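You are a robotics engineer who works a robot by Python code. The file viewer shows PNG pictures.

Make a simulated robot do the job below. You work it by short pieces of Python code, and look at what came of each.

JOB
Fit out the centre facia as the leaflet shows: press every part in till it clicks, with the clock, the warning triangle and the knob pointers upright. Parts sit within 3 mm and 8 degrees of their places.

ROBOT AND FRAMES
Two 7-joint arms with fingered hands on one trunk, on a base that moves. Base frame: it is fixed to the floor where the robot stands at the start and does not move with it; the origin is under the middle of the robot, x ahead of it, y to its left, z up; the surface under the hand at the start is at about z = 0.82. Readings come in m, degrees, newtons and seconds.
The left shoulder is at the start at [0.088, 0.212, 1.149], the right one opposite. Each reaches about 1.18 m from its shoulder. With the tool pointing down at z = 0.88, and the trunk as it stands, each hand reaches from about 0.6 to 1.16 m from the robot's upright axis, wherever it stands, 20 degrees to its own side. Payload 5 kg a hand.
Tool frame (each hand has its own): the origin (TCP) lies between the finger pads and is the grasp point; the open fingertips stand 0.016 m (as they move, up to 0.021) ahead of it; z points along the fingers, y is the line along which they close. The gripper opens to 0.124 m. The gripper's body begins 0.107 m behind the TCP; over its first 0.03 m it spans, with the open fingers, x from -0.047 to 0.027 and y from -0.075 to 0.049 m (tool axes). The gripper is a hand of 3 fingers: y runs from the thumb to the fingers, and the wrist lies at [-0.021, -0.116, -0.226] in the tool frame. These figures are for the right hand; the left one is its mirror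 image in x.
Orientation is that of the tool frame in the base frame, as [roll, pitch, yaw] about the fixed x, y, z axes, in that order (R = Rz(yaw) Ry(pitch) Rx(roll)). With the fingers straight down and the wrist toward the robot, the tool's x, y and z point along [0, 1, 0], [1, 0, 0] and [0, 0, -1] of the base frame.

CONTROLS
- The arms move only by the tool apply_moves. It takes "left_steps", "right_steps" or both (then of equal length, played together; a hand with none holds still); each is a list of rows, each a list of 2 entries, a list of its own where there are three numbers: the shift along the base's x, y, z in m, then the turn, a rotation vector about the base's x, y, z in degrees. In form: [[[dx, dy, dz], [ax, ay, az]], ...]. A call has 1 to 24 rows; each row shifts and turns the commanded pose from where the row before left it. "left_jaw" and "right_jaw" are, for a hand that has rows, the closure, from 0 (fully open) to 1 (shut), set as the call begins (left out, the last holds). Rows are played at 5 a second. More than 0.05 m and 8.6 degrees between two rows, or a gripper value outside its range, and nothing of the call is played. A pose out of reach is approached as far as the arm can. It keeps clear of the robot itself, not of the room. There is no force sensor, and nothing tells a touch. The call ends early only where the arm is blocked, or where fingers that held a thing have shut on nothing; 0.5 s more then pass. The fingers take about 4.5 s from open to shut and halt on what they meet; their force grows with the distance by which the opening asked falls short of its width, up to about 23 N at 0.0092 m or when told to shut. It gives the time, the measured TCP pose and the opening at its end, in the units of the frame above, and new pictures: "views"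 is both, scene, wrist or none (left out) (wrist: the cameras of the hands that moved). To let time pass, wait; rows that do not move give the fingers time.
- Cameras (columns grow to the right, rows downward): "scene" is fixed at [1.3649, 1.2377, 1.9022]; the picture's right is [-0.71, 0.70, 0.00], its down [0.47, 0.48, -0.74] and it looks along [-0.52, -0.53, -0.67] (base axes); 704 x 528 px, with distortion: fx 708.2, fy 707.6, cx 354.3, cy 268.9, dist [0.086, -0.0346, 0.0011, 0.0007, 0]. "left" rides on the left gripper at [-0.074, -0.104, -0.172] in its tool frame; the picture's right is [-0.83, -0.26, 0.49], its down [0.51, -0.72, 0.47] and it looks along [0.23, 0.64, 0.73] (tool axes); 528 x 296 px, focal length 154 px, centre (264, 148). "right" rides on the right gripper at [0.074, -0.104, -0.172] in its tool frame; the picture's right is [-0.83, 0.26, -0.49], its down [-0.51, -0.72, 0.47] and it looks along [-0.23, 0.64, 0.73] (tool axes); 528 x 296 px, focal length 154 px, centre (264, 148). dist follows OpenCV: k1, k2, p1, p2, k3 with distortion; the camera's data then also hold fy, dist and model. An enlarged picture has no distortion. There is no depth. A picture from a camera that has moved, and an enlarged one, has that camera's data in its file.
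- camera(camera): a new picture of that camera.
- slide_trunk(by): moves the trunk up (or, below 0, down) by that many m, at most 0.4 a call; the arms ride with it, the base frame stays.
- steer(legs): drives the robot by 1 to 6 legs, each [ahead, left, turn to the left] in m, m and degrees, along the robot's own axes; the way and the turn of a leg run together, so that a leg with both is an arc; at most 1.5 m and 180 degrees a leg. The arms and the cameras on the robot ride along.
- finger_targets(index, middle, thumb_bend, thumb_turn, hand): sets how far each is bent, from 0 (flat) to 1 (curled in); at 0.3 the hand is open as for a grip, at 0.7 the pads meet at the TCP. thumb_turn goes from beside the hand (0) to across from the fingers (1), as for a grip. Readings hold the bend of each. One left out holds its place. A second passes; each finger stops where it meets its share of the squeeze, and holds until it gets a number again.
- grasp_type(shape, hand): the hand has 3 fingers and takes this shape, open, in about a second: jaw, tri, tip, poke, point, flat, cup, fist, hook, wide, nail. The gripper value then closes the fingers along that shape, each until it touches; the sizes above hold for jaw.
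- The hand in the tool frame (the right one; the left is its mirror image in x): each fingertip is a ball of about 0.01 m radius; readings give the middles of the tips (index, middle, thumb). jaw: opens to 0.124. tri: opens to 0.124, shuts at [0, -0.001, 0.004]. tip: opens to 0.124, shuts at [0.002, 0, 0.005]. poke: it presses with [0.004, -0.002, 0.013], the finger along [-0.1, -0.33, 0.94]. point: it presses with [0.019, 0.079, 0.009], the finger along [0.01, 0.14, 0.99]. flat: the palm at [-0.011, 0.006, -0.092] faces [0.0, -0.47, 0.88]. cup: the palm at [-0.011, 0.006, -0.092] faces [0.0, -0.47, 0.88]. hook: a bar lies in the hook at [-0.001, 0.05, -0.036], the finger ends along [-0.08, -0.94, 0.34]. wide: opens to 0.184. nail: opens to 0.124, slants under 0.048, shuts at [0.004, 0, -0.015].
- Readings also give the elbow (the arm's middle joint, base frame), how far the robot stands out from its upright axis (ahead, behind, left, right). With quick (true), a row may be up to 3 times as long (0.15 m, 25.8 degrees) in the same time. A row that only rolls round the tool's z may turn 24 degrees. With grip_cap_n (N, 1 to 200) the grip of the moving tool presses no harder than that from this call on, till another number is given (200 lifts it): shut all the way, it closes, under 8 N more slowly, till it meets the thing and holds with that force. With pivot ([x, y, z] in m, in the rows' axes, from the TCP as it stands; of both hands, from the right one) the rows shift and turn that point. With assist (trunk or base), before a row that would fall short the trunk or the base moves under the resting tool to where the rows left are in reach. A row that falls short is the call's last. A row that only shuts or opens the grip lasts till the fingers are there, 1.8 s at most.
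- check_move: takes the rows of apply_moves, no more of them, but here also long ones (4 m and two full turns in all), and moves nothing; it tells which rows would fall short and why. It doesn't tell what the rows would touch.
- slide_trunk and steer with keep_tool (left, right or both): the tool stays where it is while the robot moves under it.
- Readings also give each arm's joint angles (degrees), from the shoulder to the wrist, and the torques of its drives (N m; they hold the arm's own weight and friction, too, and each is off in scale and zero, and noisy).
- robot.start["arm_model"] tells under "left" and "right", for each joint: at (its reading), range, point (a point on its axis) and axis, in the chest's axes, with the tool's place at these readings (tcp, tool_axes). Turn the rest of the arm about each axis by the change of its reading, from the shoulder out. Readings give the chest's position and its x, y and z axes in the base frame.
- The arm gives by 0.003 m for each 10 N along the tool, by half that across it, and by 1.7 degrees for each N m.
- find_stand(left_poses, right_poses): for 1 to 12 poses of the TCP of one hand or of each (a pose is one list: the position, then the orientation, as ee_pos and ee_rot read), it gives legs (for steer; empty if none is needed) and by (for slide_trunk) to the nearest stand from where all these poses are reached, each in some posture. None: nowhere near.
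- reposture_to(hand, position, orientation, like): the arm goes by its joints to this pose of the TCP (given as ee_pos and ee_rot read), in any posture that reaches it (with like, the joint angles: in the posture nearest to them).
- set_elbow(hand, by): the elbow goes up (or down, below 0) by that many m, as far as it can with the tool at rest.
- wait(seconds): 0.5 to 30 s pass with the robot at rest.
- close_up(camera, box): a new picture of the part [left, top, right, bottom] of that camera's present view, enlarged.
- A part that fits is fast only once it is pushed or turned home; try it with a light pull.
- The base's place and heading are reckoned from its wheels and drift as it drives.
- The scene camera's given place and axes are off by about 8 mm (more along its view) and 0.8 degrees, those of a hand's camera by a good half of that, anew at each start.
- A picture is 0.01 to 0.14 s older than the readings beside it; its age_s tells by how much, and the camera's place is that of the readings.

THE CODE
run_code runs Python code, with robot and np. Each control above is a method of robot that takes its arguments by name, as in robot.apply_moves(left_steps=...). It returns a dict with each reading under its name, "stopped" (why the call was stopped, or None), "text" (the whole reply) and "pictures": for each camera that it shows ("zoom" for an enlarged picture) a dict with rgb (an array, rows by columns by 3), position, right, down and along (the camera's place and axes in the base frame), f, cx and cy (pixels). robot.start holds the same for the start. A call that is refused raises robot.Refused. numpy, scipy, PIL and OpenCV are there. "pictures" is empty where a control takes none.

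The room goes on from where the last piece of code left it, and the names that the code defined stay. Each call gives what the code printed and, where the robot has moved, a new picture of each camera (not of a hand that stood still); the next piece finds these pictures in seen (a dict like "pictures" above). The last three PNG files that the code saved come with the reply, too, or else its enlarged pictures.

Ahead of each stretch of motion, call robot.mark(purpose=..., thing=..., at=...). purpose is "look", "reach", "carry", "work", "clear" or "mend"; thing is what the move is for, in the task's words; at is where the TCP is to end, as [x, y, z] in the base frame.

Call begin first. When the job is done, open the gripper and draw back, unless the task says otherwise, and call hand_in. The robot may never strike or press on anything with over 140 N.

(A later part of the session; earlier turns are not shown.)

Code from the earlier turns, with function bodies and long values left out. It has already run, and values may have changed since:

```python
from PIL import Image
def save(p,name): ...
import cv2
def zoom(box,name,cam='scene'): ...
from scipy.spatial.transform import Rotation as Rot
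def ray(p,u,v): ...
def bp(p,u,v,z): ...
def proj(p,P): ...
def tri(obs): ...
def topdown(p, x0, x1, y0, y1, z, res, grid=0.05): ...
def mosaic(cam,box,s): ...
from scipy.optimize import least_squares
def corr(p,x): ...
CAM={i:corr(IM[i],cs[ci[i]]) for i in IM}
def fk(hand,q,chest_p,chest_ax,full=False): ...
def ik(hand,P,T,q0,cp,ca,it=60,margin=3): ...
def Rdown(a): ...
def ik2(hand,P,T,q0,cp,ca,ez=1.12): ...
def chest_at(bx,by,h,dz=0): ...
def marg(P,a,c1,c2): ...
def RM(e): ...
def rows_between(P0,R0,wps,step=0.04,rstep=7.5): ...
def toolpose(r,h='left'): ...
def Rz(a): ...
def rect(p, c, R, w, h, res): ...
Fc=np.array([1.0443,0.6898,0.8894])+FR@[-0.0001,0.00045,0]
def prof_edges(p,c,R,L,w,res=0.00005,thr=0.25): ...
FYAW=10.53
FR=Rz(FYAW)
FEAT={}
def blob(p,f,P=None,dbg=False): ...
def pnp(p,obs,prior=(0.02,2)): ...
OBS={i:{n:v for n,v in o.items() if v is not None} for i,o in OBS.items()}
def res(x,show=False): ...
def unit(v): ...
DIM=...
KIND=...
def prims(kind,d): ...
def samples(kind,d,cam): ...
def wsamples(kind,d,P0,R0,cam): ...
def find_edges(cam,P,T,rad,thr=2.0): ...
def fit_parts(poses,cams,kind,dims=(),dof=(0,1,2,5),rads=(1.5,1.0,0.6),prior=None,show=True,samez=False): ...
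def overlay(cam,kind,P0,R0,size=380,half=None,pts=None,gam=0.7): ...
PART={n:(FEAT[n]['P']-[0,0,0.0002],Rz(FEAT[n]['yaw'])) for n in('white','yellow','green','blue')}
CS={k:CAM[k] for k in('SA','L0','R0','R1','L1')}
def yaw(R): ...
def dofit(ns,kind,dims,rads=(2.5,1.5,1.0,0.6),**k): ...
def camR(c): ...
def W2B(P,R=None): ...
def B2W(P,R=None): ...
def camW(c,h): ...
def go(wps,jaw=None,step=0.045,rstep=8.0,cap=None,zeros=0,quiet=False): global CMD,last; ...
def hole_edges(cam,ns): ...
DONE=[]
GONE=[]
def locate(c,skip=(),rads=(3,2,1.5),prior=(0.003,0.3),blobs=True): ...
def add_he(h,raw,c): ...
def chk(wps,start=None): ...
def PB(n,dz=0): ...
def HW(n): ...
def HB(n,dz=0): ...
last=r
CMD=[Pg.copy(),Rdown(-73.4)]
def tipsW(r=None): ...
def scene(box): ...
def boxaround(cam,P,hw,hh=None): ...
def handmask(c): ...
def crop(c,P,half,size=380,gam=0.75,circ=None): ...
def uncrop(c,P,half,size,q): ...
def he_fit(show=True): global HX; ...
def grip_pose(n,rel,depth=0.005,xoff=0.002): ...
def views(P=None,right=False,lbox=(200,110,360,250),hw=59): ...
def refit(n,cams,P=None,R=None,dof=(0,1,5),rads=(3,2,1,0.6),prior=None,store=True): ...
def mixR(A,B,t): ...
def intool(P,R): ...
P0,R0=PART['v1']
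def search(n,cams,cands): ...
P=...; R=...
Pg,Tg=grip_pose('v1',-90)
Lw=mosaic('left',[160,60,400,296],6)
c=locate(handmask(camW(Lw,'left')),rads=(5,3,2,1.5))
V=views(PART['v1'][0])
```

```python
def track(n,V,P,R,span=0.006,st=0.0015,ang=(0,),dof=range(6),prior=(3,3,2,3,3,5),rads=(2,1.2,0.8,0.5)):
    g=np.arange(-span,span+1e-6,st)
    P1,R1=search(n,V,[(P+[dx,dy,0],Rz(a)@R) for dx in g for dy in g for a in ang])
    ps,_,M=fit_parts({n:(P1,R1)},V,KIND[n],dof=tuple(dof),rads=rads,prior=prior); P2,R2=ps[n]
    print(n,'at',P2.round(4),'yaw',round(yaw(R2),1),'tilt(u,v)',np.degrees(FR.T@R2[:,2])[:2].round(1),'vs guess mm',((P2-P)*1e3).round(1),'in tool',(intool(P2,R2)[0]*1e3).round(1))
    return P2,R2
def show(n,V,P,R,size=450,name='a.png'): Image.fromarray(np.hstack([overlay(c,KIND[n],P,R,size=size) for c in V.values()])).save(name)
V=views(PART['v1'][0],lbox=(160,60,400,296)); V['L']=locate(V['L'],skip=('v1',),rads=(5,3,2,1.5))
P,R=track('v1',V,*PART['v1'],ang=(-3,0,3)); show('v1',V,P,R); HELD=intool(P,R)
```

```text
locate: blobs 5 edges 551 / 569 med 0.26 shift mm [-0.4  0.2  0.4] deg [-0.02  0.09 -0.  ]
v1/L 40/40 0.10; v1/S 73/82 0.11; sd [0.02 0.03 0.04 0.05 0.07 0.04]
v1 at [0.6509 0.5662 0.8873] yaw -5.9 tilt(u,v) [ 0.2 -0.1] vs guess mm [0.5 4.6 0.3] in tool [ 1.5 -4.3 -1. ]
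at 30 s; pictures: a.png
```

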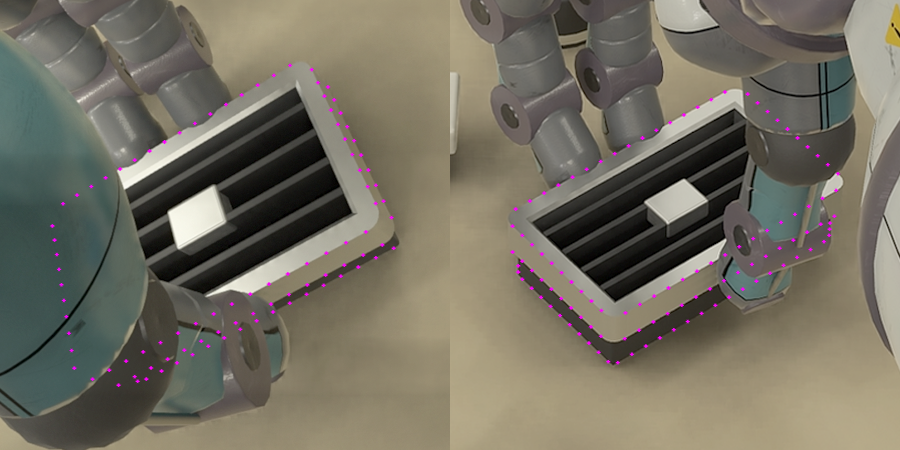

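```python
def tcp_for(P,R):
    Pb,Rb=W2B(P,R); T=Rb@HELD[1].T; return Pb-T@HELD[0],T
def held_W():
    Pt,Rt=toolpose(last); return B2W(Pt+Rt@HELD[0],Rt@HELD[1])
def arc(P1,T1,zc,step=0.04,end=0.012,up=0.015):
    """smooth hop from the commanded pose: up, across at height zc, down; eased rows"""
    P0,T0=CMD; P1=np.array(P1); t=np.linspace(0,1,400); L=np.linalg.norm((P1-P0)[:2])
    sm=lambda x:(lambda y:y*y*(3-2*y))(np.clip(x,0,1))
    h=sm((t-0.10)/0.78); z=np.where(t<0.5,P0[2]+(zc-P0[2])*np.sin(np.clip(t/0.28,0,1)*np.pi/2),P1[2]+(zc-P1[2])*np.sin(np.clip((1-t)/0.30,0,1)*np.pi/2))
    Q=P0+(P1-P0)*h[:,None];Q[:,2]=z; ang=np.degrees(np.linalg.norm(Rot.from_matrix(T1@T0.T).as_rotvec()))
    ds=np.linalg.norm(np.diff(Q,axis=0),axis=1); sl=np.cumsum(ds); lim=np.minimum(step,np.minimum(up+0.4*sl,end*0.8+0.3*(sl[-1]-sl)))
    cost=np.r_[0,np.cumsum(np.maximum(ds/lim,np.diff(h)*ang/7.5))]; n=int(np.ceil(cost[-1])); ti=np.interp(np.linspace(0,cost[-1],n+1)[1:],cost,t)
    return [(np.array([np.interp(x,t,Q[:,k]) for k in range(3)]),mixR(T0,T1,np.interp(x,t,h))) for x in ti]
def over(n,hole,gap): return HW(hole)+[0,0,DIM[KIND[n]]['H']*1e-3+gap]
def measure(n,hole,lbox=(150,60,420,296),use='LS',span=0.003,he=True,ang=(0,),**k):
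    global HELD,V,PM,RMm
    P,R=held_W(); V=views(P,lbox=lbox); raw=V['L']['raw']; c0=V['L']; V['L']=locate(V['L'],skip=(n,hole),rads=(5,3,2,1.5))
    dR=camR(V['L'])@camR(c0).T; P=V['L']['position']+dR@(P-c0['position']); R=dR@R
    if he: add_he('left',raw,V['L']); he_fit(False)
    PM,RMm=track(n,{k_:V[k_] for k_ in use},P,R,span=span,ang=ang,**k); HELD=intool(PM,RMm); show(n,V,PM,RMm)
    tip=PM-RMm[:,2]*DIM[KIND[n]]['H']*1e-3
    print('plug end vs hole (u,v,z) mm',(FR.T@(tip-HW(hole))*1e3).round(2),'yaw err',round((yaw(RMm)-FYAW+90)%180-90,2))
GONE.append('v1')
P1,T1=tcp_for(over('v1','v1',0.006),FR)
robot.mark(purpose='carry',thing='air vent',at=(P1-[0,0,0.014]).tolist())
go(arc(P1,T1,0.95))
measure('v1','v1')
```

```text
t 32.8 pos [0.9722 0.5656 0.9209] err mm [-0.6  0.7  0.4] rot err [-0.02  0.24  0.05] open 0.0442 
  q [121.5, 39.0, -87.9, 76.1, 91.2, -53.9, -4.4] elbow [0.8304, 1.1022, 1.1385] 
  tips [[-0.0089, 0.032, 0.0056], [0.0154, 0.031, 0.0044], [-0.0012, -0.0363, 0.0044]] bend [0.56, 0.56, 0.55, 1.0] []
locate: blobs 1 edges 173 / 180 med 0.19 shift mm [1.  0.9 1.1] deg [ 0.02  0.34 -0.02]
v1/L 41/41 0.12; v1/S 71/75 0.12; sd [0.01 0.03 0.04 0.06 0.06 0.04]
v1 at [0.9606 0.5386 0.9197] yaw 10.5 tilt(u,v) [ 1.  -0.3] vs guess mm [-0.1 -2.1 -1.8] in tool [ 0.3 -2.7  0.4]
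plug end vs hole (u,v,z) mm [-1.24 -0.13  5.13] yaw err 0.0
at 33 s; pictures: scene, left, a.png
```

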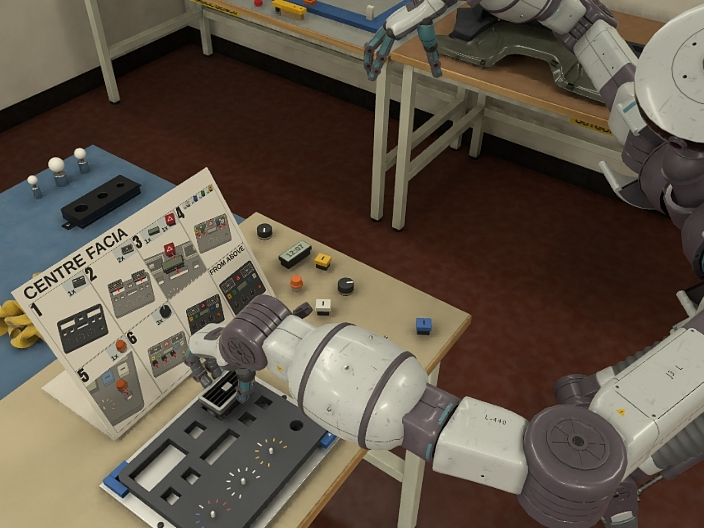

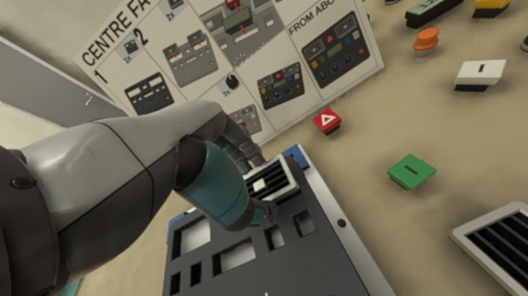

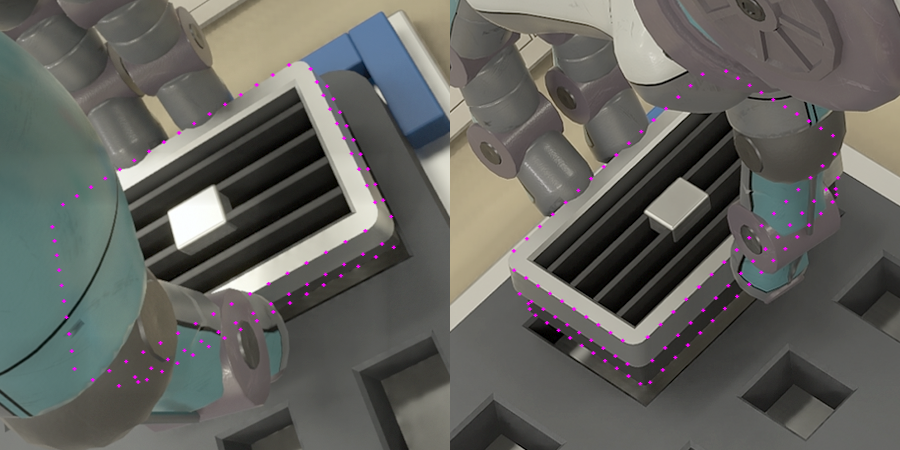

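```python
def corrected(Pd,Rd):
    Pb,Rb=W2B(PM,RMm); Pdb,Rdb=W2B(Pd,Rd); dR=Rdb@Rb.T
    return Pdb+dR@(CMD[0]-Pb),dR@CMD[1]
def insert(n,hole,depth,Rd=None,step=0.004):
    Rd=FR if Rd is None else Rd
    P1,T1=corrected(over(n,hole,0.003),Rd)
    return go([(P1,T1),(P1-[0,0,0.003+depth],T1,step)])
insert('v1','v1',0.009)
measure('v1','v1')
```

```text
t 33.9 pos [0.9738 0.5657 0.9056] err mm [ 0.2  0.4 -0.9] rot err [ 0.1  -0.17  0.15] open 0.044 
  q [120.7, 39.1, -88.4, 76.9, 89.0, -52.6, -3.7] elbow [0.8327, 1.1045, 1.1348] 
  tips [[-0.0089, 0.032, 0.0056], [0.0154, 0.031, 0.0044], [-0.0012, -0.0363, 0.0044]] bend [0.56, 0.56, 0.55, 1.0] []
locate: blobs 1 edges 205 / 207 med 0.21 shift mm [-0.7 -0.3  0.3] deg [ 0.06 -0.06  0.02]
v1/L 35/35 0.25; v1/S 53/56 0.15; sd [0.02 0.03 0.05 0.08 0.08 0.04]
v1 at [0.961  0.5389 0.9063] yaw 10.9 tilt(u,v) [-0.3 -0. ] vs guess mm [-0.8  0.3  1.8] in tool [-0.3 -3.  -1.5]
plug end vs hole (u,v,z) mm [-0.21 -0.03 -8.22] yaw err 0.34
at 34 s; pictures: scene, left, a.png
```

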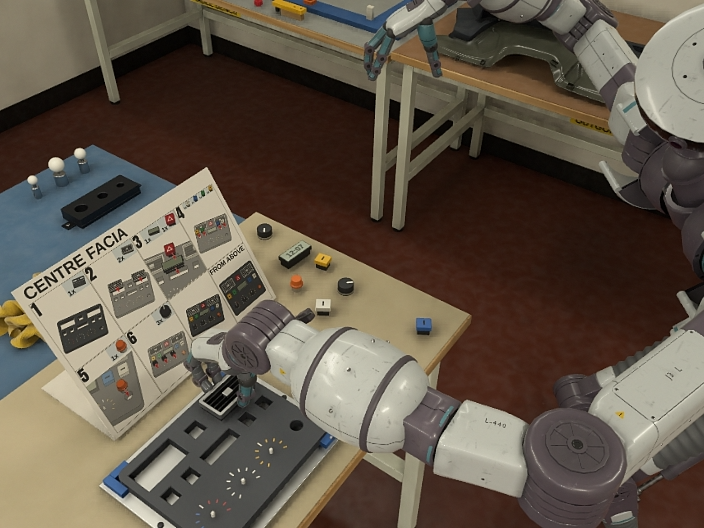

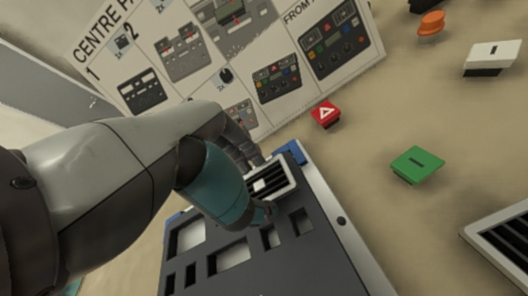

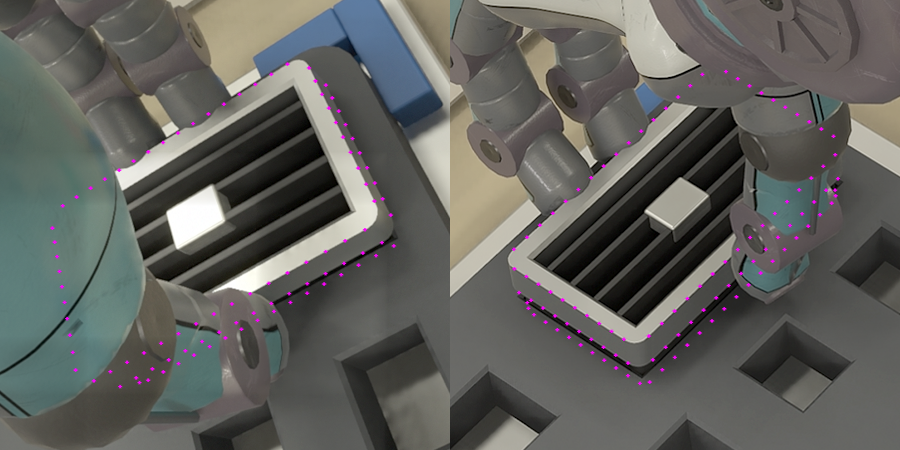

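```python
def J(op): return float(np.clip((0.1236-op)/0.1215,0,1))
def seat(n,hole,use='LS',z0=None,lbox=(150,60,420,296),Rd=None,he=True):
    global V
    d=DIM[KIND[n]]; t=d['tf'] if n=='light' else d['H'] if n[0]=='k' else d['t']; Rd=FR if Rd is None else Rd
    P=HW(hole)+[0,0,t*1e-3]
    if 'L' in use:
        V=views(P,lbox=lbox); raw=V['L']['raw']; V['L']=locate(V['L'],skip=(n,hole),rads=(5,3,2,1.5))
        if he: add_he('left',raw,V['L']); he_fit(False)
    else: V={'S':scene(boxaround('scene',P,59))}
    VV={k:V[k] for k in use}
    P1,R1=search(n,VV,[(P+[0,0,dz],Rd) for dz in np.arange(-0.001,0.012,0.0004)])
    ps,_,M=fit_parts({n:(P1,R1)},VV,KIND[n],dof=range(6),rads=(1,0.7,0.5),prior=(0.4,0.4,3,1.5,1.5,3)); P2,R2=ps[n]
    print(n,'seat (u,v,z) mm',(FR.T@(P2-P)*1e3).round(2),'yaw err',round(yaw(R2@Rd.T),1),'tilt',np.degrees(FR.T@R2[:,2])[:2].round(1)); PART[n]=(P2,R2); show(n,V,P2,R2)
    return P2,R2
_ws=wsamples
def wsamples(kind,d,P0,R0,cam):
    P,T,Vv,ID=_ws(kind,d,P0,R0,cam)
    if P0[0]>0.89: Vv=Vv&(P[:,2]>Fc[2]+(0.001*(ID>0) if kind!='knob' else -0.001)-0.001*(ID==0))
    return P,T,Vv,ID
robot.mark(purpose='work',thing='air vent',at=HB('v1',0.024).tolist())
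go([],jaw=J(0.062),zeros=1,quiet=True)
Tp=CMD[1]; Pp=HB('v1',0.0112+0.0055+0.014+0.003)-Tp@[0.002,0,0]
go([(Pp,Tp,0.02)])
seat('v1','v1')
```

```text
t 36.6 pos [0.9703 0.5681 0.9249] err mm [-0.9 -0.3  0.9] rot err [ 0.   -0.18  0.15] open 0.0606 
  q [121.6, 39.7, -87.7, 78.0, 89.0, -53.9, -3.0] elbow [0.832, 1.1103, 1.1412] 
  tips [[-0.0096, 0.0401, 0.0053], [0.0149, 0.0408, 0.0056], [-0.0008, -0.0419, 0.0038]] bend [0.5, 0.5, 0.51, 1.0] []
locate: blobs 2 edges 212 / 213 med 0.18 shift mm [-0.6 -0.1  0.2] deg [0.04 0.06 0.1 ]
v1/L 47/47 0.23; v1/S 60/64 0.22; sd [0.02 0.03 0.05 0.08 0.07 0.04]
v1 seat (u,v,z) mm [-0.09 -0.15  0.99] yaw err 0.0 tilt [-0.   0.1]
at 37 s; pictures: scene, left, a.png
```

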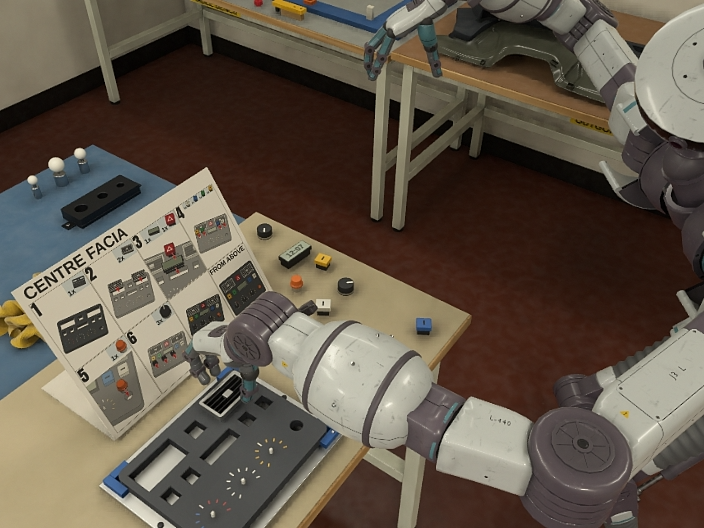

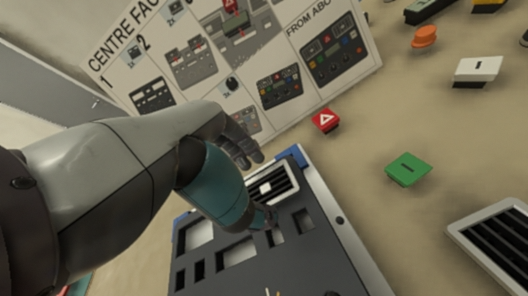

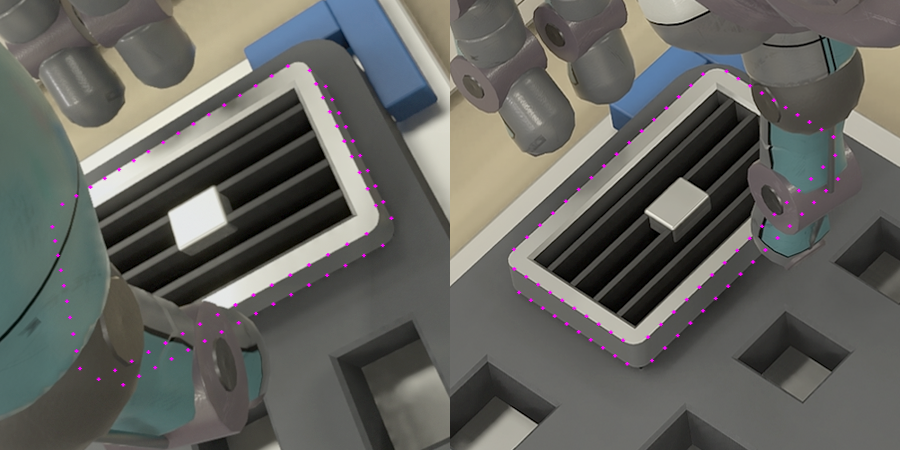

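```python
Sb=V['S']
ztop=W2B(PART['v1'][0])[2]; print(ztop)
go([(np.r_[Pp[:2],ztop+0.018],Tp,0.001)],jaw=J(0.027),quiet=True)
tq0=np.array(last['left_joint torques']); print(last['left_opening'])
go([(np.r_[Pp[:2],ztop+0.0145-0.007],Tp,0.003)])
def force(tq,tq0):
    p,t,pts,axs=fk('left',last['left_joint angles'],last['chest position'],last['chest axes'],True)
    Jm=np.cross(axs,p-pts); w=1/np.array([2,2,1,1,.5,.3,.3]); return np.linalg.lstsq(Jm*w[:,None],(np.array(tq)-tq0)*w,rcond=None)[0].round(1)
print('force',force(last['left_joint torques'],tq0))
seat('v1','v1',he=False)
```

```text
0.9024030375714829
0.0244
t 40.5 pos [0.9712 0.5677 0.9141] err mm [-0.  -0.7  4.2] rot err [-0.29 -0.24  0.04] open 0.0247 
  q [121.2, 39.8, -88.4, 77.9, 89.1, -52.5, -3.2] elbow [0.8329, 1.1107, 1.1378] 
  tips [[-0.0082, 0.0222, 0.0038], [0.016, 0.0217, 0.004], [-0.0005, -0.0231, 0.0046]] bend [0.63, 0.62, 0.63, 1.0] []
force [-0.9  1.3 -6.1]
locate: blobs 1 edges 221 / 222 med 0.19 shift mm [-0.6  0.4 -0.7] deg [ 0.18  0.01 -0.04]
v1/L 36/37 0.20; v1/S 58/60 0.15; sd [0.02 0.04 0.05 0.08 0.08 0.04]
v1 seat (u,v,z) mm [-0.12  0.03 -0.14] yaw err -0.1 tilt [-0.1 -0.1]
at 41 s; pictures: scene, left, a.png
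```

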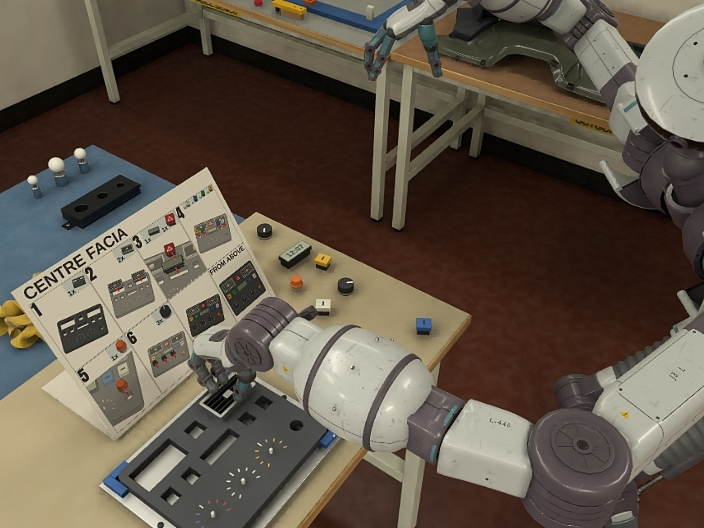

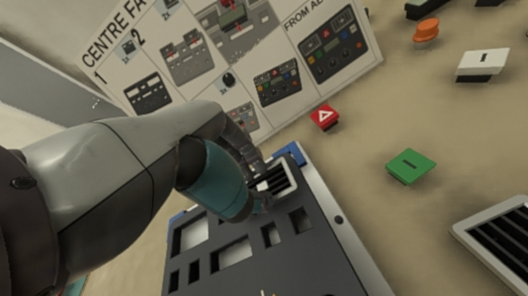

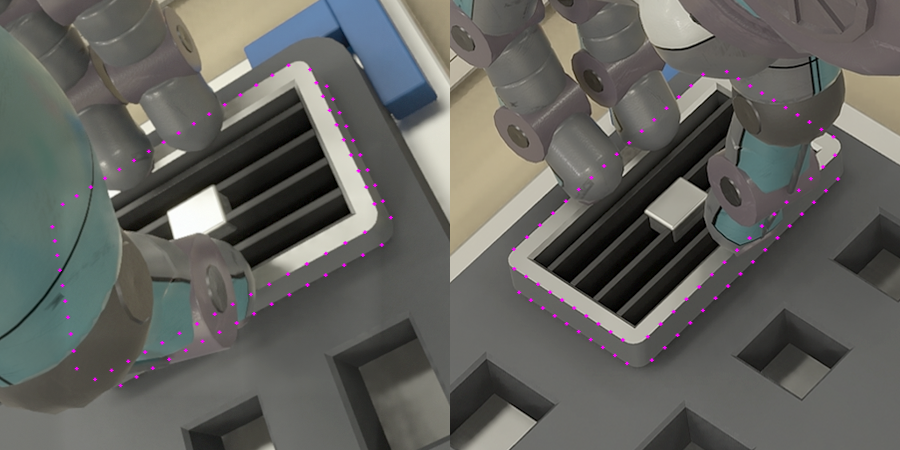

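```python
ztop=W2B(PART['v1'][0])[2]
go([(np.r_[Pp[:2],ztop+0.017],Tp,0.01)],quiet=True)
go([],jaw=J(0.066),zeros=1)
seat('v1','v1',he=False)
```

```text
t 42.5 pos [0.9714 0.5684 0.9175] err mm [ 0.2  0.  -0.8] rot err [ 0.12 -0.27  0.05] open 0.0615 
  q [121.5, 39.6, -88.2, 77.9, 89.1, -53.3, -3.1] elbow [0.8338, 1.1094, 1.1419] 
  tips [[-0.008, 0.0416, 0.0054], [0.0146, 0.0418, 0.005], [0.0007, -0.0432, 0.0048]] bend [0.49, 0.49, 0.5, 1.0] []
locate: blobs 2 edges 206 / 211 med 0.17 shift mm [-0.6  0.7  0.4] deg [0.06 0.02 0.05]
v1/L 49/49 0.25; v1/S 58/59 0.18; sd [0.02 0.04 0.05 0.09 0.08 0.04]
v1 seat (u,v,z) mm [-0.12  0.02 -0.21] yaw err -0.0 tilt [-0.   0.2]
at 43 s; pictures: scene, left, a.png
```

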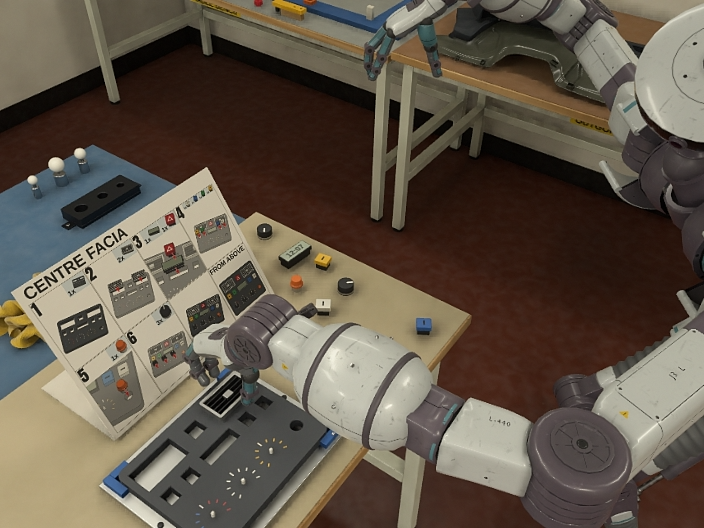

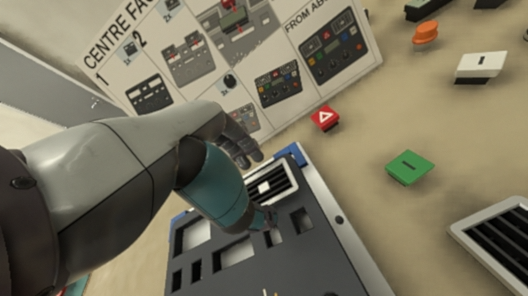

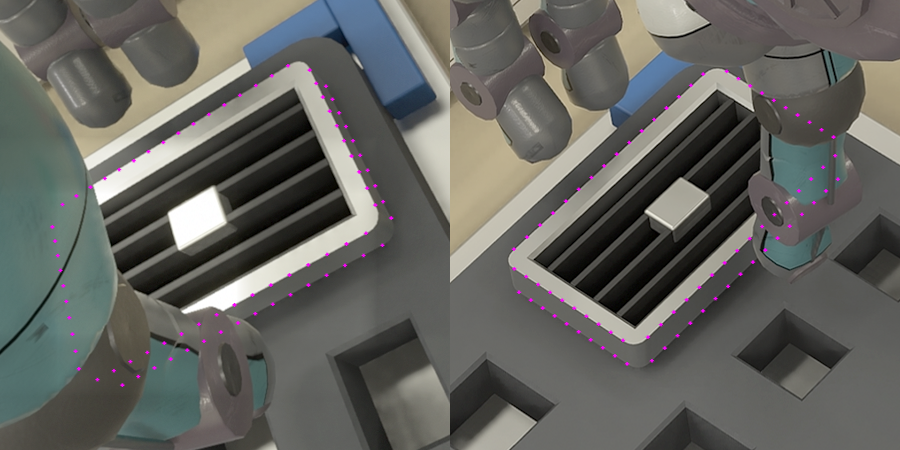

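```python
robot.mark(purpose='work',thing='air vent (light pull)',at=[*Pp[:2],ztop+0.007])
Pq=HB('v1')-Tp@[0.002,-0.002,0]
go([(np.r_[Pq[:2],ztop+0.003],Tp,0.008)])
go([],jaw=1.0,cap=2.5,zeros=1)
go([(np.r_[Pq[:2],ztop+0.006],Tp,0.0015)])
seat('v1','v1',he=False)
```

```text
t 43.3 pos [0.9711 0.5665 0.9046] err mm [-0.8  0.1  0.3] rot err [ 0.22 -0.25  0.05] open 0.0614 
  q [120.4, 39.3, -88.2, 77.4, 88.5, -52.5, -3.3] elbow [0.8328, 1.1072, 1.133] 
  tips [[-0.008, 0.0416, 0.0054], [0.0146, 0.0418, 0.005], [0.0007, -0.0432, 0.0048]] bend [0.49, 0.49, 0.5, 1.0] []
t 44.6 pos [0.9712 0.5664 0.9046] err mm [-0.7  0.   0.3] rot err [ 0.12 -0.27  0.05] open 0.0493 
  q [120.4, 39.3, -88.2, 77.4, 88.5, -52.4, -3.3] elbow [0.8328, 1.1072, 1.133] 
  tips [[-0.0083, 0.0323, 0.0057], [0.0148, 0.0326, 0.0054], [0.0002, -0.0366, 0.0033]] bend [0.55, 0.55, 0.53, 1.0] []
t 45.5 pos [0.9717 0.5655 0.9078] err mm [-0.2 -0.9  0.5] rot err [ 0.12 -0.27  0.05] open 0.0481 
  q [120.5, 39.3, -88.1, 77.4, 88.6, -52.7, -3.3] elbow [0.8303, 1.106, 1.1363] 
  tips [[-0.0079, 0.0319, 0.0048], [0.0154, 0.032, 0.0052], [0.0002, -0.0366, 0.0033]] bend [0.55, 0.55, 0.54, 1.0] []
locate: blobs 1 edges 203 / 205 med 0.29 shift mm [-0.7  0.1 -0.2] deg [ 0.1  -0.01 -0.08]
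v1/L 23/24 0.08; v1/S 36/44 0.37; sd [0.02 0.04 0.06 0.14 0.1  0.06]
v1 seat (u,v,z) mm [ 0.01  0.41 11.  ] yaw err -0.5 tilt [1.3 0.6]
at 45 s; pictures: scene, left, a.png
```

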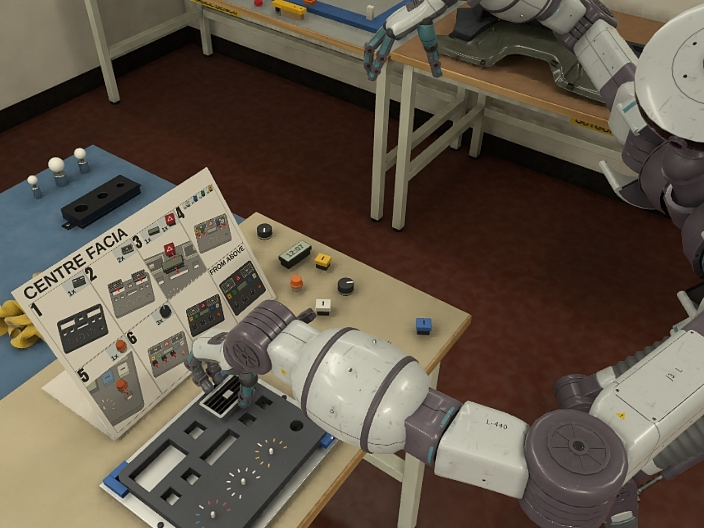

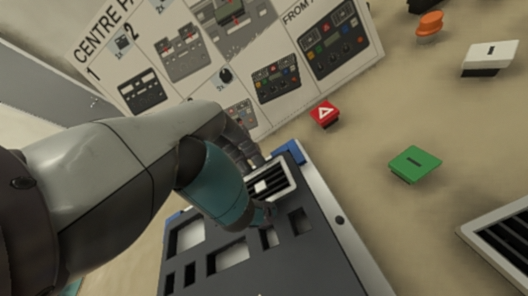

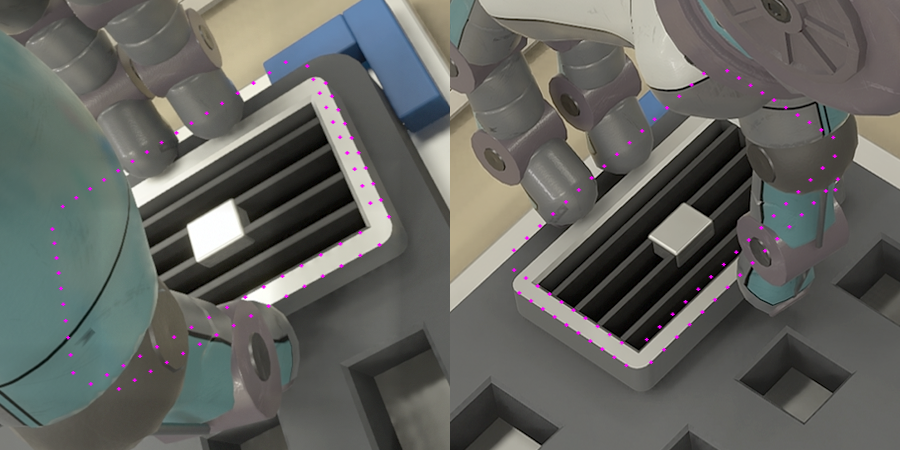

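```python
def seat(n,hole,use='LS',zmax=0.0065,lbox=(150,60,420,296),Rd=None,he=False,fresh=True):
    global V
    d=DIM[KIND[n]]; t=d['tf'] if n=='light' else d['H'] if n[0]=='k' else d['t']; Rd=FR if Rd is None else Rd
    P=HW(hole)+[0,0,t*1e-3]
    if not fresh: pass
    elif 'L' in use:
        V=views(P,lbox=lbox); raw=V['L']['raw']; V['L']=locate(V['L'],skip=(n,hole),rads=(5,3,2,1.5))
        if he: add_he('left',raw,V['L']); he_fit(False)
    else: V={'S':scene(boxaround('scene',P,59))}
    VV={k:V[k] for k in use}
    P1,R1=search(n,VV,[(P+[0,0,dz],Rd) for dz in np.arange(-0.001,zmax,0.0004)])
    ps,_,M=fit_parts({n:(P1,R1)},VV,KIND[n],dof=range(6),rads=(1,0.7,0.5),prior=(0.4,0.4,3,1.5,1.5,3)); P2,R2=ps[n]
    print(n,'seat (u,v,z) mm',(FR.T@(P2-P)*1e3).round(2),'yaw err',round(yaw(R2@Rd.T),1),'tilt',np.degrees(FR.T@R2[:,2])[:2].round(1)); PART[n]=(P2,R2); show(n,V,P2,R2,size=380)
    return P2,R2
seat('v1','v1',fresh=False)
```

```text
v1/L 36/37 0.32; v1/S 48/56 0.19; sd [0.02 0.04 0.06 0.08 0.1  0.05]
v1 seat (u,v,z) mm [ 0.05  0.39 -0.41] yaw err -0.0 tilt [ 0.2 -0. ]
at 45 s; pictures: a.png
```

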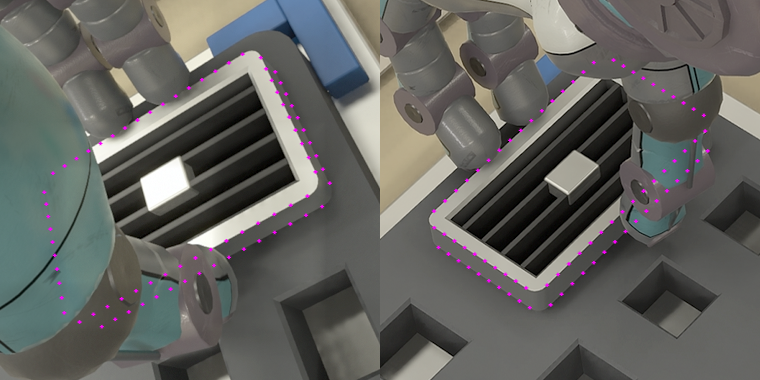

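```python
DONE.append('v1')
def grip_pose(n,rel,dz=0.0,xoff=0.002,yoff=-0.003):
    P,R=W2B(*PART[n]); T=Rdown(yaw(R)+rel); return P+[0,0,dz]-T@[xoff,yoff,0],T
FL={n:FR.T@(f['P']-Fc) for n,f in FEAT.items() if f['fix']}; Fc0=Fc.copy(); FYAW0=FYAW
FREF={n:bp(CAM['SB'],*uv,Fc[2]) for n,uv in OBS['SB'].items() if n in FL}
def facia_check(Sx=None):
    global Fc,FR,FYAW
    Sx=Sx or scene([185,430,302,528]); A=[];B=[]
    for n in FREF:
        uv=blob(Sx,FEAT[n])
        if uv is not None and n not in GONE: A.append(FREF[n]);B.append(bp(Sx,*uv,Fc[2]))
    if len(A)<8: print('facia: too few marks',len(A)); return
    A=np.array(A);B=np.array(B)
    s=least_squares(lambda x:(((A-Fc0)@Rz(x[2]).T+Fc0+[x[0]*1e-3,x[1]*1e-3,0]-B)[:,:2].ravel()*2e4),np.zeros(3),loss='cauchy')
    print('facia shift mm/deg',s.x.round(2),len(A))
    Fn=Fc0+[s.x[0]*1e-3,s.x[1]*1e-3,0]; Rn=Rz(FYAW0+s.x[2])
    for n in DONE: PART[n]=(Fn+Rn@FR.T@(PART[n][0]-Fc),Rn@FR.T@PART[n][1])
    Fc,FR,FYAW=Fn,Rn,FYAW0+s.x[2]
    for n in FL: FEAT[n]['P']=Fc+FR@FL[n]
PART['v2']=(PART['v2'][0],PART['v2'][1]@Rz(180))
Pg,Tg=grip_pose('v2',0,yoff=-0.002)
robot.mark(purpose='reach',thing='second air vent',at=Pg.tolist())
go(arc(Pg+[0,0,0.03],Tg,0.945,step=0.035,end=0.02,up=0.008),jaw=J(0.105),cap=14)
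facia_check()
def recheck(n,he=True):
    global V
    V=views(PART[n][0],lbox=(150,60,420,296)); raw=V['L']['raw']; V['L']=locate(V['L'],rads=(5,3,2,1.5))
    if he: add_he('left',raw,V['L']); he_fit(False)
    refit(n,V if n!='kC' else {'L':V['L']},rads=(1.5,0.6),store=False); show(n,V,*PART[n],size=380); print('in tool',(intool(*PART[n])[0]*1e3).round(1))
recheck('v2')
```

```text
t 48.2 pos [0.7782 0.6803 0.918 ] err mm [-0.2 -0.8 -0.1] rot err [ 0.1   0.03 -0.1 ] open 0.1062 
  q [123.8, 55.2, -91.9, 117.8, 71.0, -56.3, 32.6] elbow [0.8204, 1.2379, 1.1534] 
  tips [[-0.0092, 0.0615, 0.0052], [0.0163, 0.0619, 0.0059], [-0.0007, -0.063, 0.004]] bend [0.36, 0.36, 0.36, 0.98] []
facia shift mm/deg [ 0.29  0.5  -0.02] 25
locate: blobs 15 edges 359 / 378 med 0.2 shift mm [-0.6 -0.  -0.3] deg [-0.08  0.02  0.13]
v2/L 59/59 0.15; v2/S 104/106 0.12; sd [0.01 0.01 0.02]
v2 [0.7669 0.6584 0.887 ] -75.8 moved mm [0. 0. 0.] deg [0. 0. 0.]
in tool [ 2.4 -2.7 29.9]
at 48 s; pictures: scene, left, a.png
```

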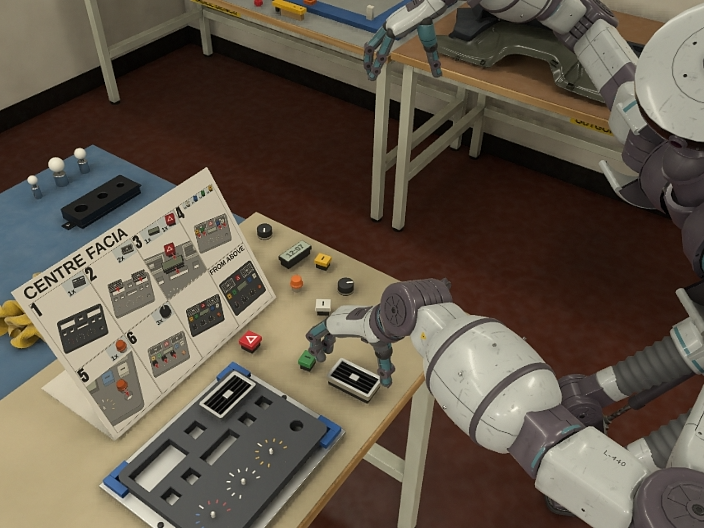

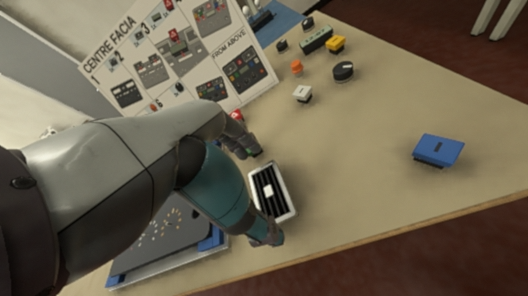

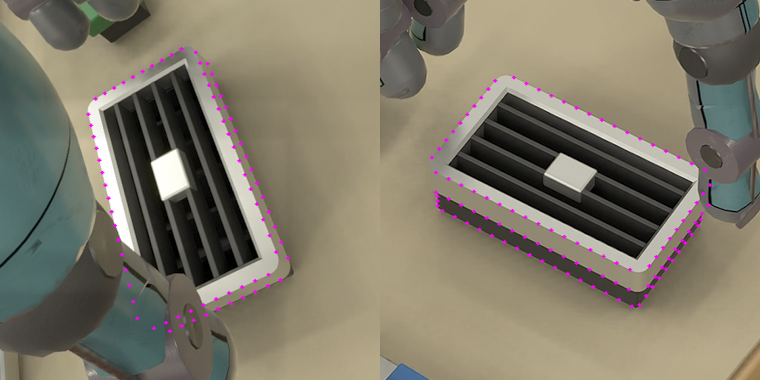

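```python
def still_there(n,cam='S'):
    P0,R0=PART[n]
    c=scene(boxaround('scene',P0,59)) if cam=='S' else locate(handmask(camW(mosaic('left',[150,60,420,296],6),'left')),skip=(n,),rads=(5,3,2,1.5))
    ps,_,M=fit_parts({n:(P0,R0)},{cam:c},KIND[n],dof=(0,1),rads=(1.5,0.6),show=False)
    good=sum(m[3].sum() for m in M); d=np.linalg.norm(ps[n][0]-P0)*1e3; print('still there?',good,round(d,2)); return good>=20 and d<(0.4 if cam=='S' else 1.5)
def close_on(n,cap=14,use='LS',ang=(-4,-2,0,2,4)):
    global HELD,V,PM,RMm
    go([],jaw=1.0,cap=cap,zeros=1)
    if n not in GONE: GONE.append(n)
    V=views(PART[n][0],lbox=(150,60,420,296)); V['L']=locate(V['L'],skip=(n,),rads=(5,3,2,1.5))
    PM,RMm=track(n,{k:V[k] for k in use},*PART[n],span=0.0045,ang=ang); show(n,V,PM,RMm,size=380); HELD=intool(PM,RMm)
go([(Pg,Tg,0.011)])
if still_there('v2'): close_on('v2')
```

```text
t 49.1 pos [0.7773 0.6816 0.8884] err mm [-1.1  0.5  0.3] rot err [ 0.1   0.03 -0.1 ] open 0.1062 
  q [121.1, 55.2, -92.5, 117.8, 68.0, -54.7, 33.3] elbow [0.8231, 1.2382, 1.1399] 
  tips [[-0.0092, 0.0615, 0.0052], [0.0163, 0.0619, 0.0059], [-0.0007, -0.063, 0.004]] bend [0.36, 0.36, 0.36, 0.98] []
still there? 102 0.03
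t 50.7 pos [0.7771 0.6816 0.8881] err mm [-1.3  0.5  0. ] rot err [ 0.1   0.03 -0.1 ] open 0.0848 
  q [121.1, 55.1, -92.5, 117.8, 67.9, -54.7, 33.4] elbow [0.8231, 1.2382, 1.1399] 
  tips [[-0.0093, 0.0522, 0.0048], [0.016, 0.0524, 0.005], [-0.0004, -0.0537, 0.0041]] bend [0.43, 0.43, 0.43, 0.99] []
locate: blobs 5 edges 207 / 222 med 0.27 shift mm [0.4 1.4 1. ] deg [ 0.01  0.06 -0.06]
v2/L 35/35 0.06; v2/S 91/95 0.10; sd [0.01 0.02 0.02 0.04 0.05 0.02]
v2 at [0.7672 0.6584 0.8878] yaw -75.6 tilt(u,v) [-0.3 -0. ] vs guess mm [0.3 0.  0.8] in tool [ 3.4 -1.2 -0.8]
at 51 s; pictures: scene, left, a.png
```

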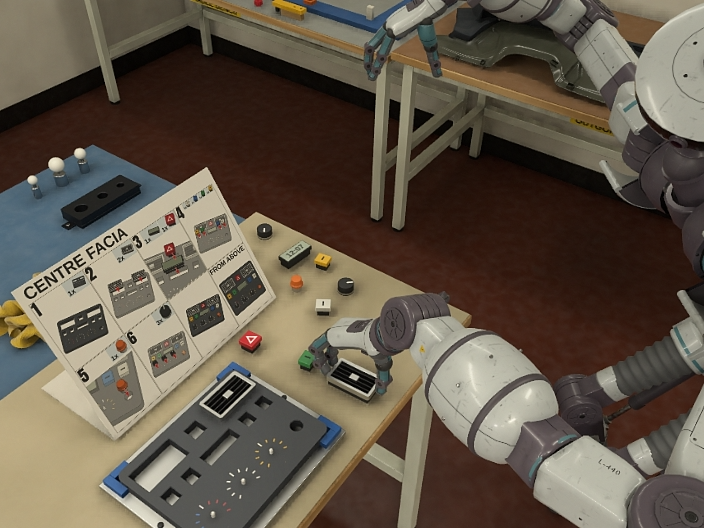

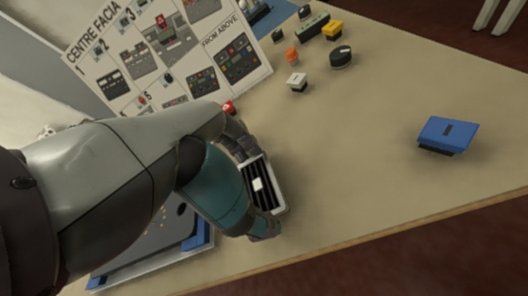

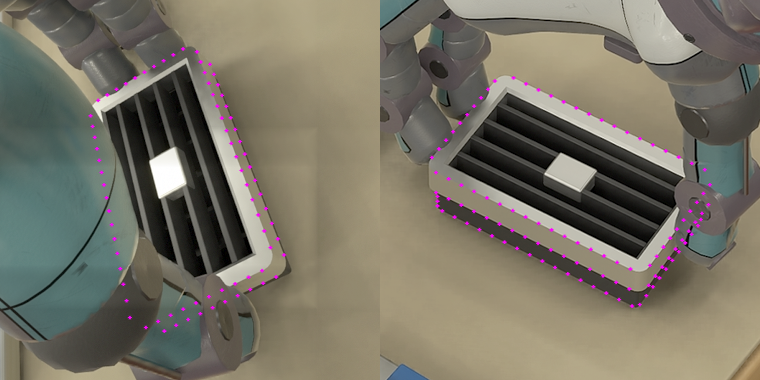

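```python
P1,T1=tcp_for(over('v2','v2',0.006),FR); path=arc(P1,T1,0.957); print(len(path),robot.check_move(left_steps=rows_between(*CMD,path,0.045,8))['text'].split('\n')[0])
robot.mark(purpose='carry',thing='second air vent',at=(P1-[0,0,0.015]).tolist())
go(path)
measure('v2','v2')
```

```text
17 every row is in reach
t 54.7 pos [1.1316 0.5976 0.9203] err mm [-0.5 -0.1  0.1] rot err [-0.04 -0.09  0.09] open 0.0845 
  q [124.2, 25.3, -93.5, 53.5, 56.2, -81.3, 81.8] elbow [0.8098, 0.9921, 1.1568] 
  tips [[-0.009, 0.051, 0.0048], [0.016, 0.0524, 0.005], [0.0003, -0.0533, 0.0038]] bend [0.43, 0.43, 0.43, 0.99] []
locate: blobs 12 edges 34 / 35 med 0.24 shift mm [-1.  -0.5  0.6] deg [0.18 0.28 0.01]
v2/L 29/31 0.06; v2/S 70/76 0.15; sd [0.03 0.01 0.02 0.06 0.06 0.03]
v2 at [1.1146 0.5689 0.9204] yaw 10.6 tilt(u,v) [0.1 0.8] vs guess mm [-3.5 -0.1 -0.7] in tool [ 4.9 -5.9 -0.5]
plug end vs hole (u,v,z) mm [-5.8   0.62  5.83] yaw err 0.09
at 55 s; pictures: scene, left, a.png
```

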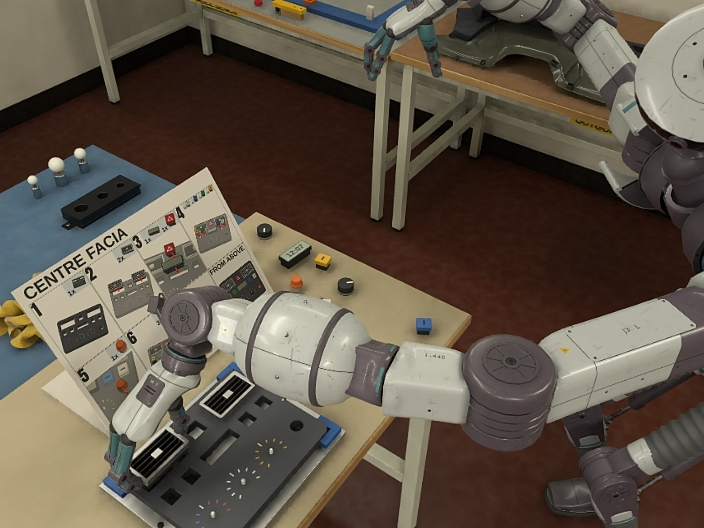

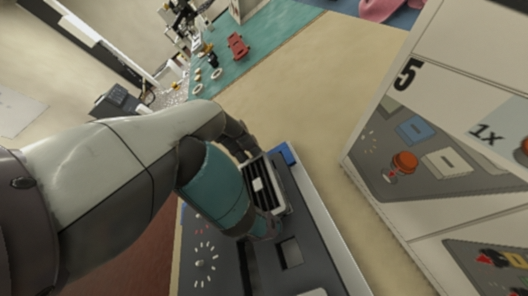

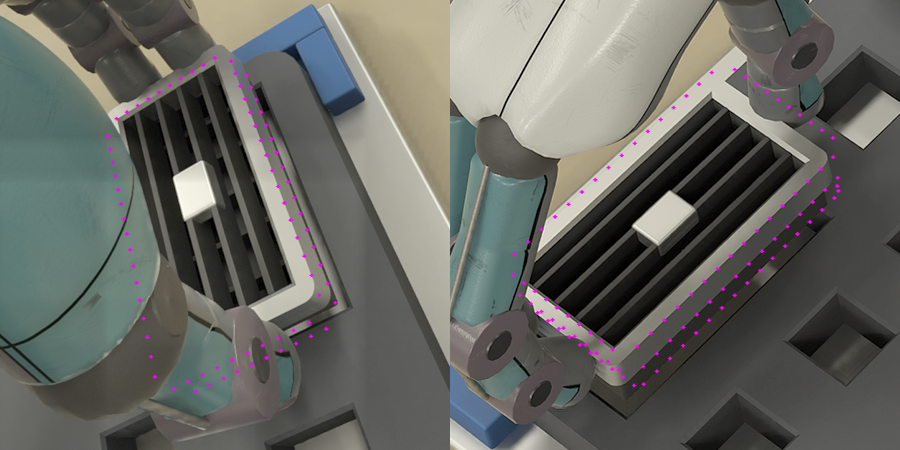

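```python
_prims=prims
def prims(kind,d):
    L=_prims(kind,d)
    if kind=='vent': L+=[('rect',0,0,d['iw'],d['ih'],0.0),('rect',0,0,d['tw'],d['th'],d['tz'])]
    return L
DIM['vent'].update(iw=80.5,ih=42,tw=15.5,th=11.8,tz=0.0)
ps,d,_=fit_parts({'v1':(np.array([0.5608,0.5749,0.8871]),Rz(15.6)),'v2':(np.array([0.7669,0.6584,0.887]),Rz(104.2))},CS,'vent',dims=('iw','ih','tw','th','tz'),dof=(0,1,5),rads=(1.5,1,0.6)); DIM['vent']=d; print({k:round(v,2) for k,v in d.items()})
facia_check()
PM,RMm=track('v2',V,PM+FR@[0.005,0,0],RMm,span=0.003,st=0.001); HELD=intool(PM,RMm); show('v2',V,PM,RMm)
print((FR.T@(PM-RMm[:,2]*0.0251-HW('v2'))*1e3).round(2))
```

```text
v1/SA 129/130 0.12; v1/L0 85/85 0.09; v1/R1 114/115 0.13; v2/SA 131/132 0.15; v2/L0 102/106 0.13; v2/R0 46/47 0.09; v2/R1 70/72 0.22; v2/L1 129/130 0.11; sd [0.01 0.01 0.02]
{'w': 91.07, 'h': 52.72, 't': 11.26, 'pw': 84.3, 'ph': 45.83, 'H': 25.13, 'iw': 81.05, 'ih': 42.75, 'tw': 15.88, 'th': 11.84, 'tz': -0.56}
facia shift mm/deg [ 0.29  0.5  -0.01] 25
v2/L 44/44 0.07; v2/S 99/102 0.15; sd [0.02 0.01 0.02 0.05 0.04 0.02]
v2 at [1.1195 0.5698 0.9203] yaw 10.6 tilt(u,v) [0.1 0.9] vs guess mm [-0. -0. -0.] in tool [ 5.  -1.  -0.5]
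[-0.87  0.61  5.84]
at 55 s; pictures: a.png
```

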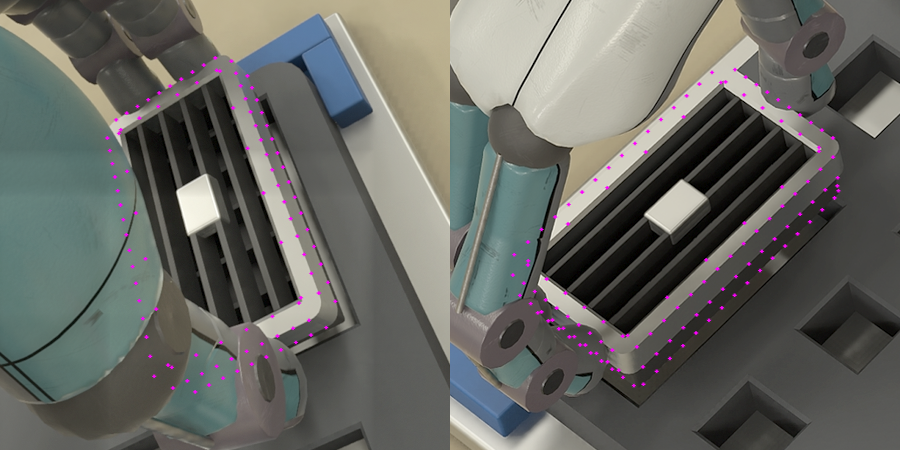

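```python
DIM['vent']['tz']=0.01
insert('v2','v2',0.009)
measure('v2','v2',span=0.0015)
```

```text
t 55.7 pos [1.133  0.5968 0.9051] err mm [-0.1 -0.1 -0.2] rot err [-0.19 -0.11  0.16] open 0.0845 
  q [123.3, 24.6, -93.6, 52.5, 55.6, -80.9, 81.7] elbow [0.8085, 0.9861, 1.1492] 
  tips [[-0.009, 0.051, 0.0048], [0.016, 0.0524, 0.005], [0.0003, -0.0533, 0.0038]] bend [0.43, 0.43, 0.42, 0.99] []
locate: blobs 13 edges 31 / 31 med 0.33 shift mm [-0.9  1.5  2.3] deg [-0.12  0.04  0.15]
v2/L 62/69 0.14; v2/S 89/106 0.21; sd [0.02 0.01 0.02 0.05 0.05 0.02]
v2 at [1.12   0.5687 0.9063] yaw 10.5 tilt(u,v) [-0.2 -0.3] vs guess mm [ 0.4 -1.7 -0.8] in tool [ 4.6 -1.5 -1.4]
plug end vs hole (u,v,z) mm [-0.46 -0.15 -8.22] yaw err 0.0
at 56 s; pictures: scene, left, a.png
```

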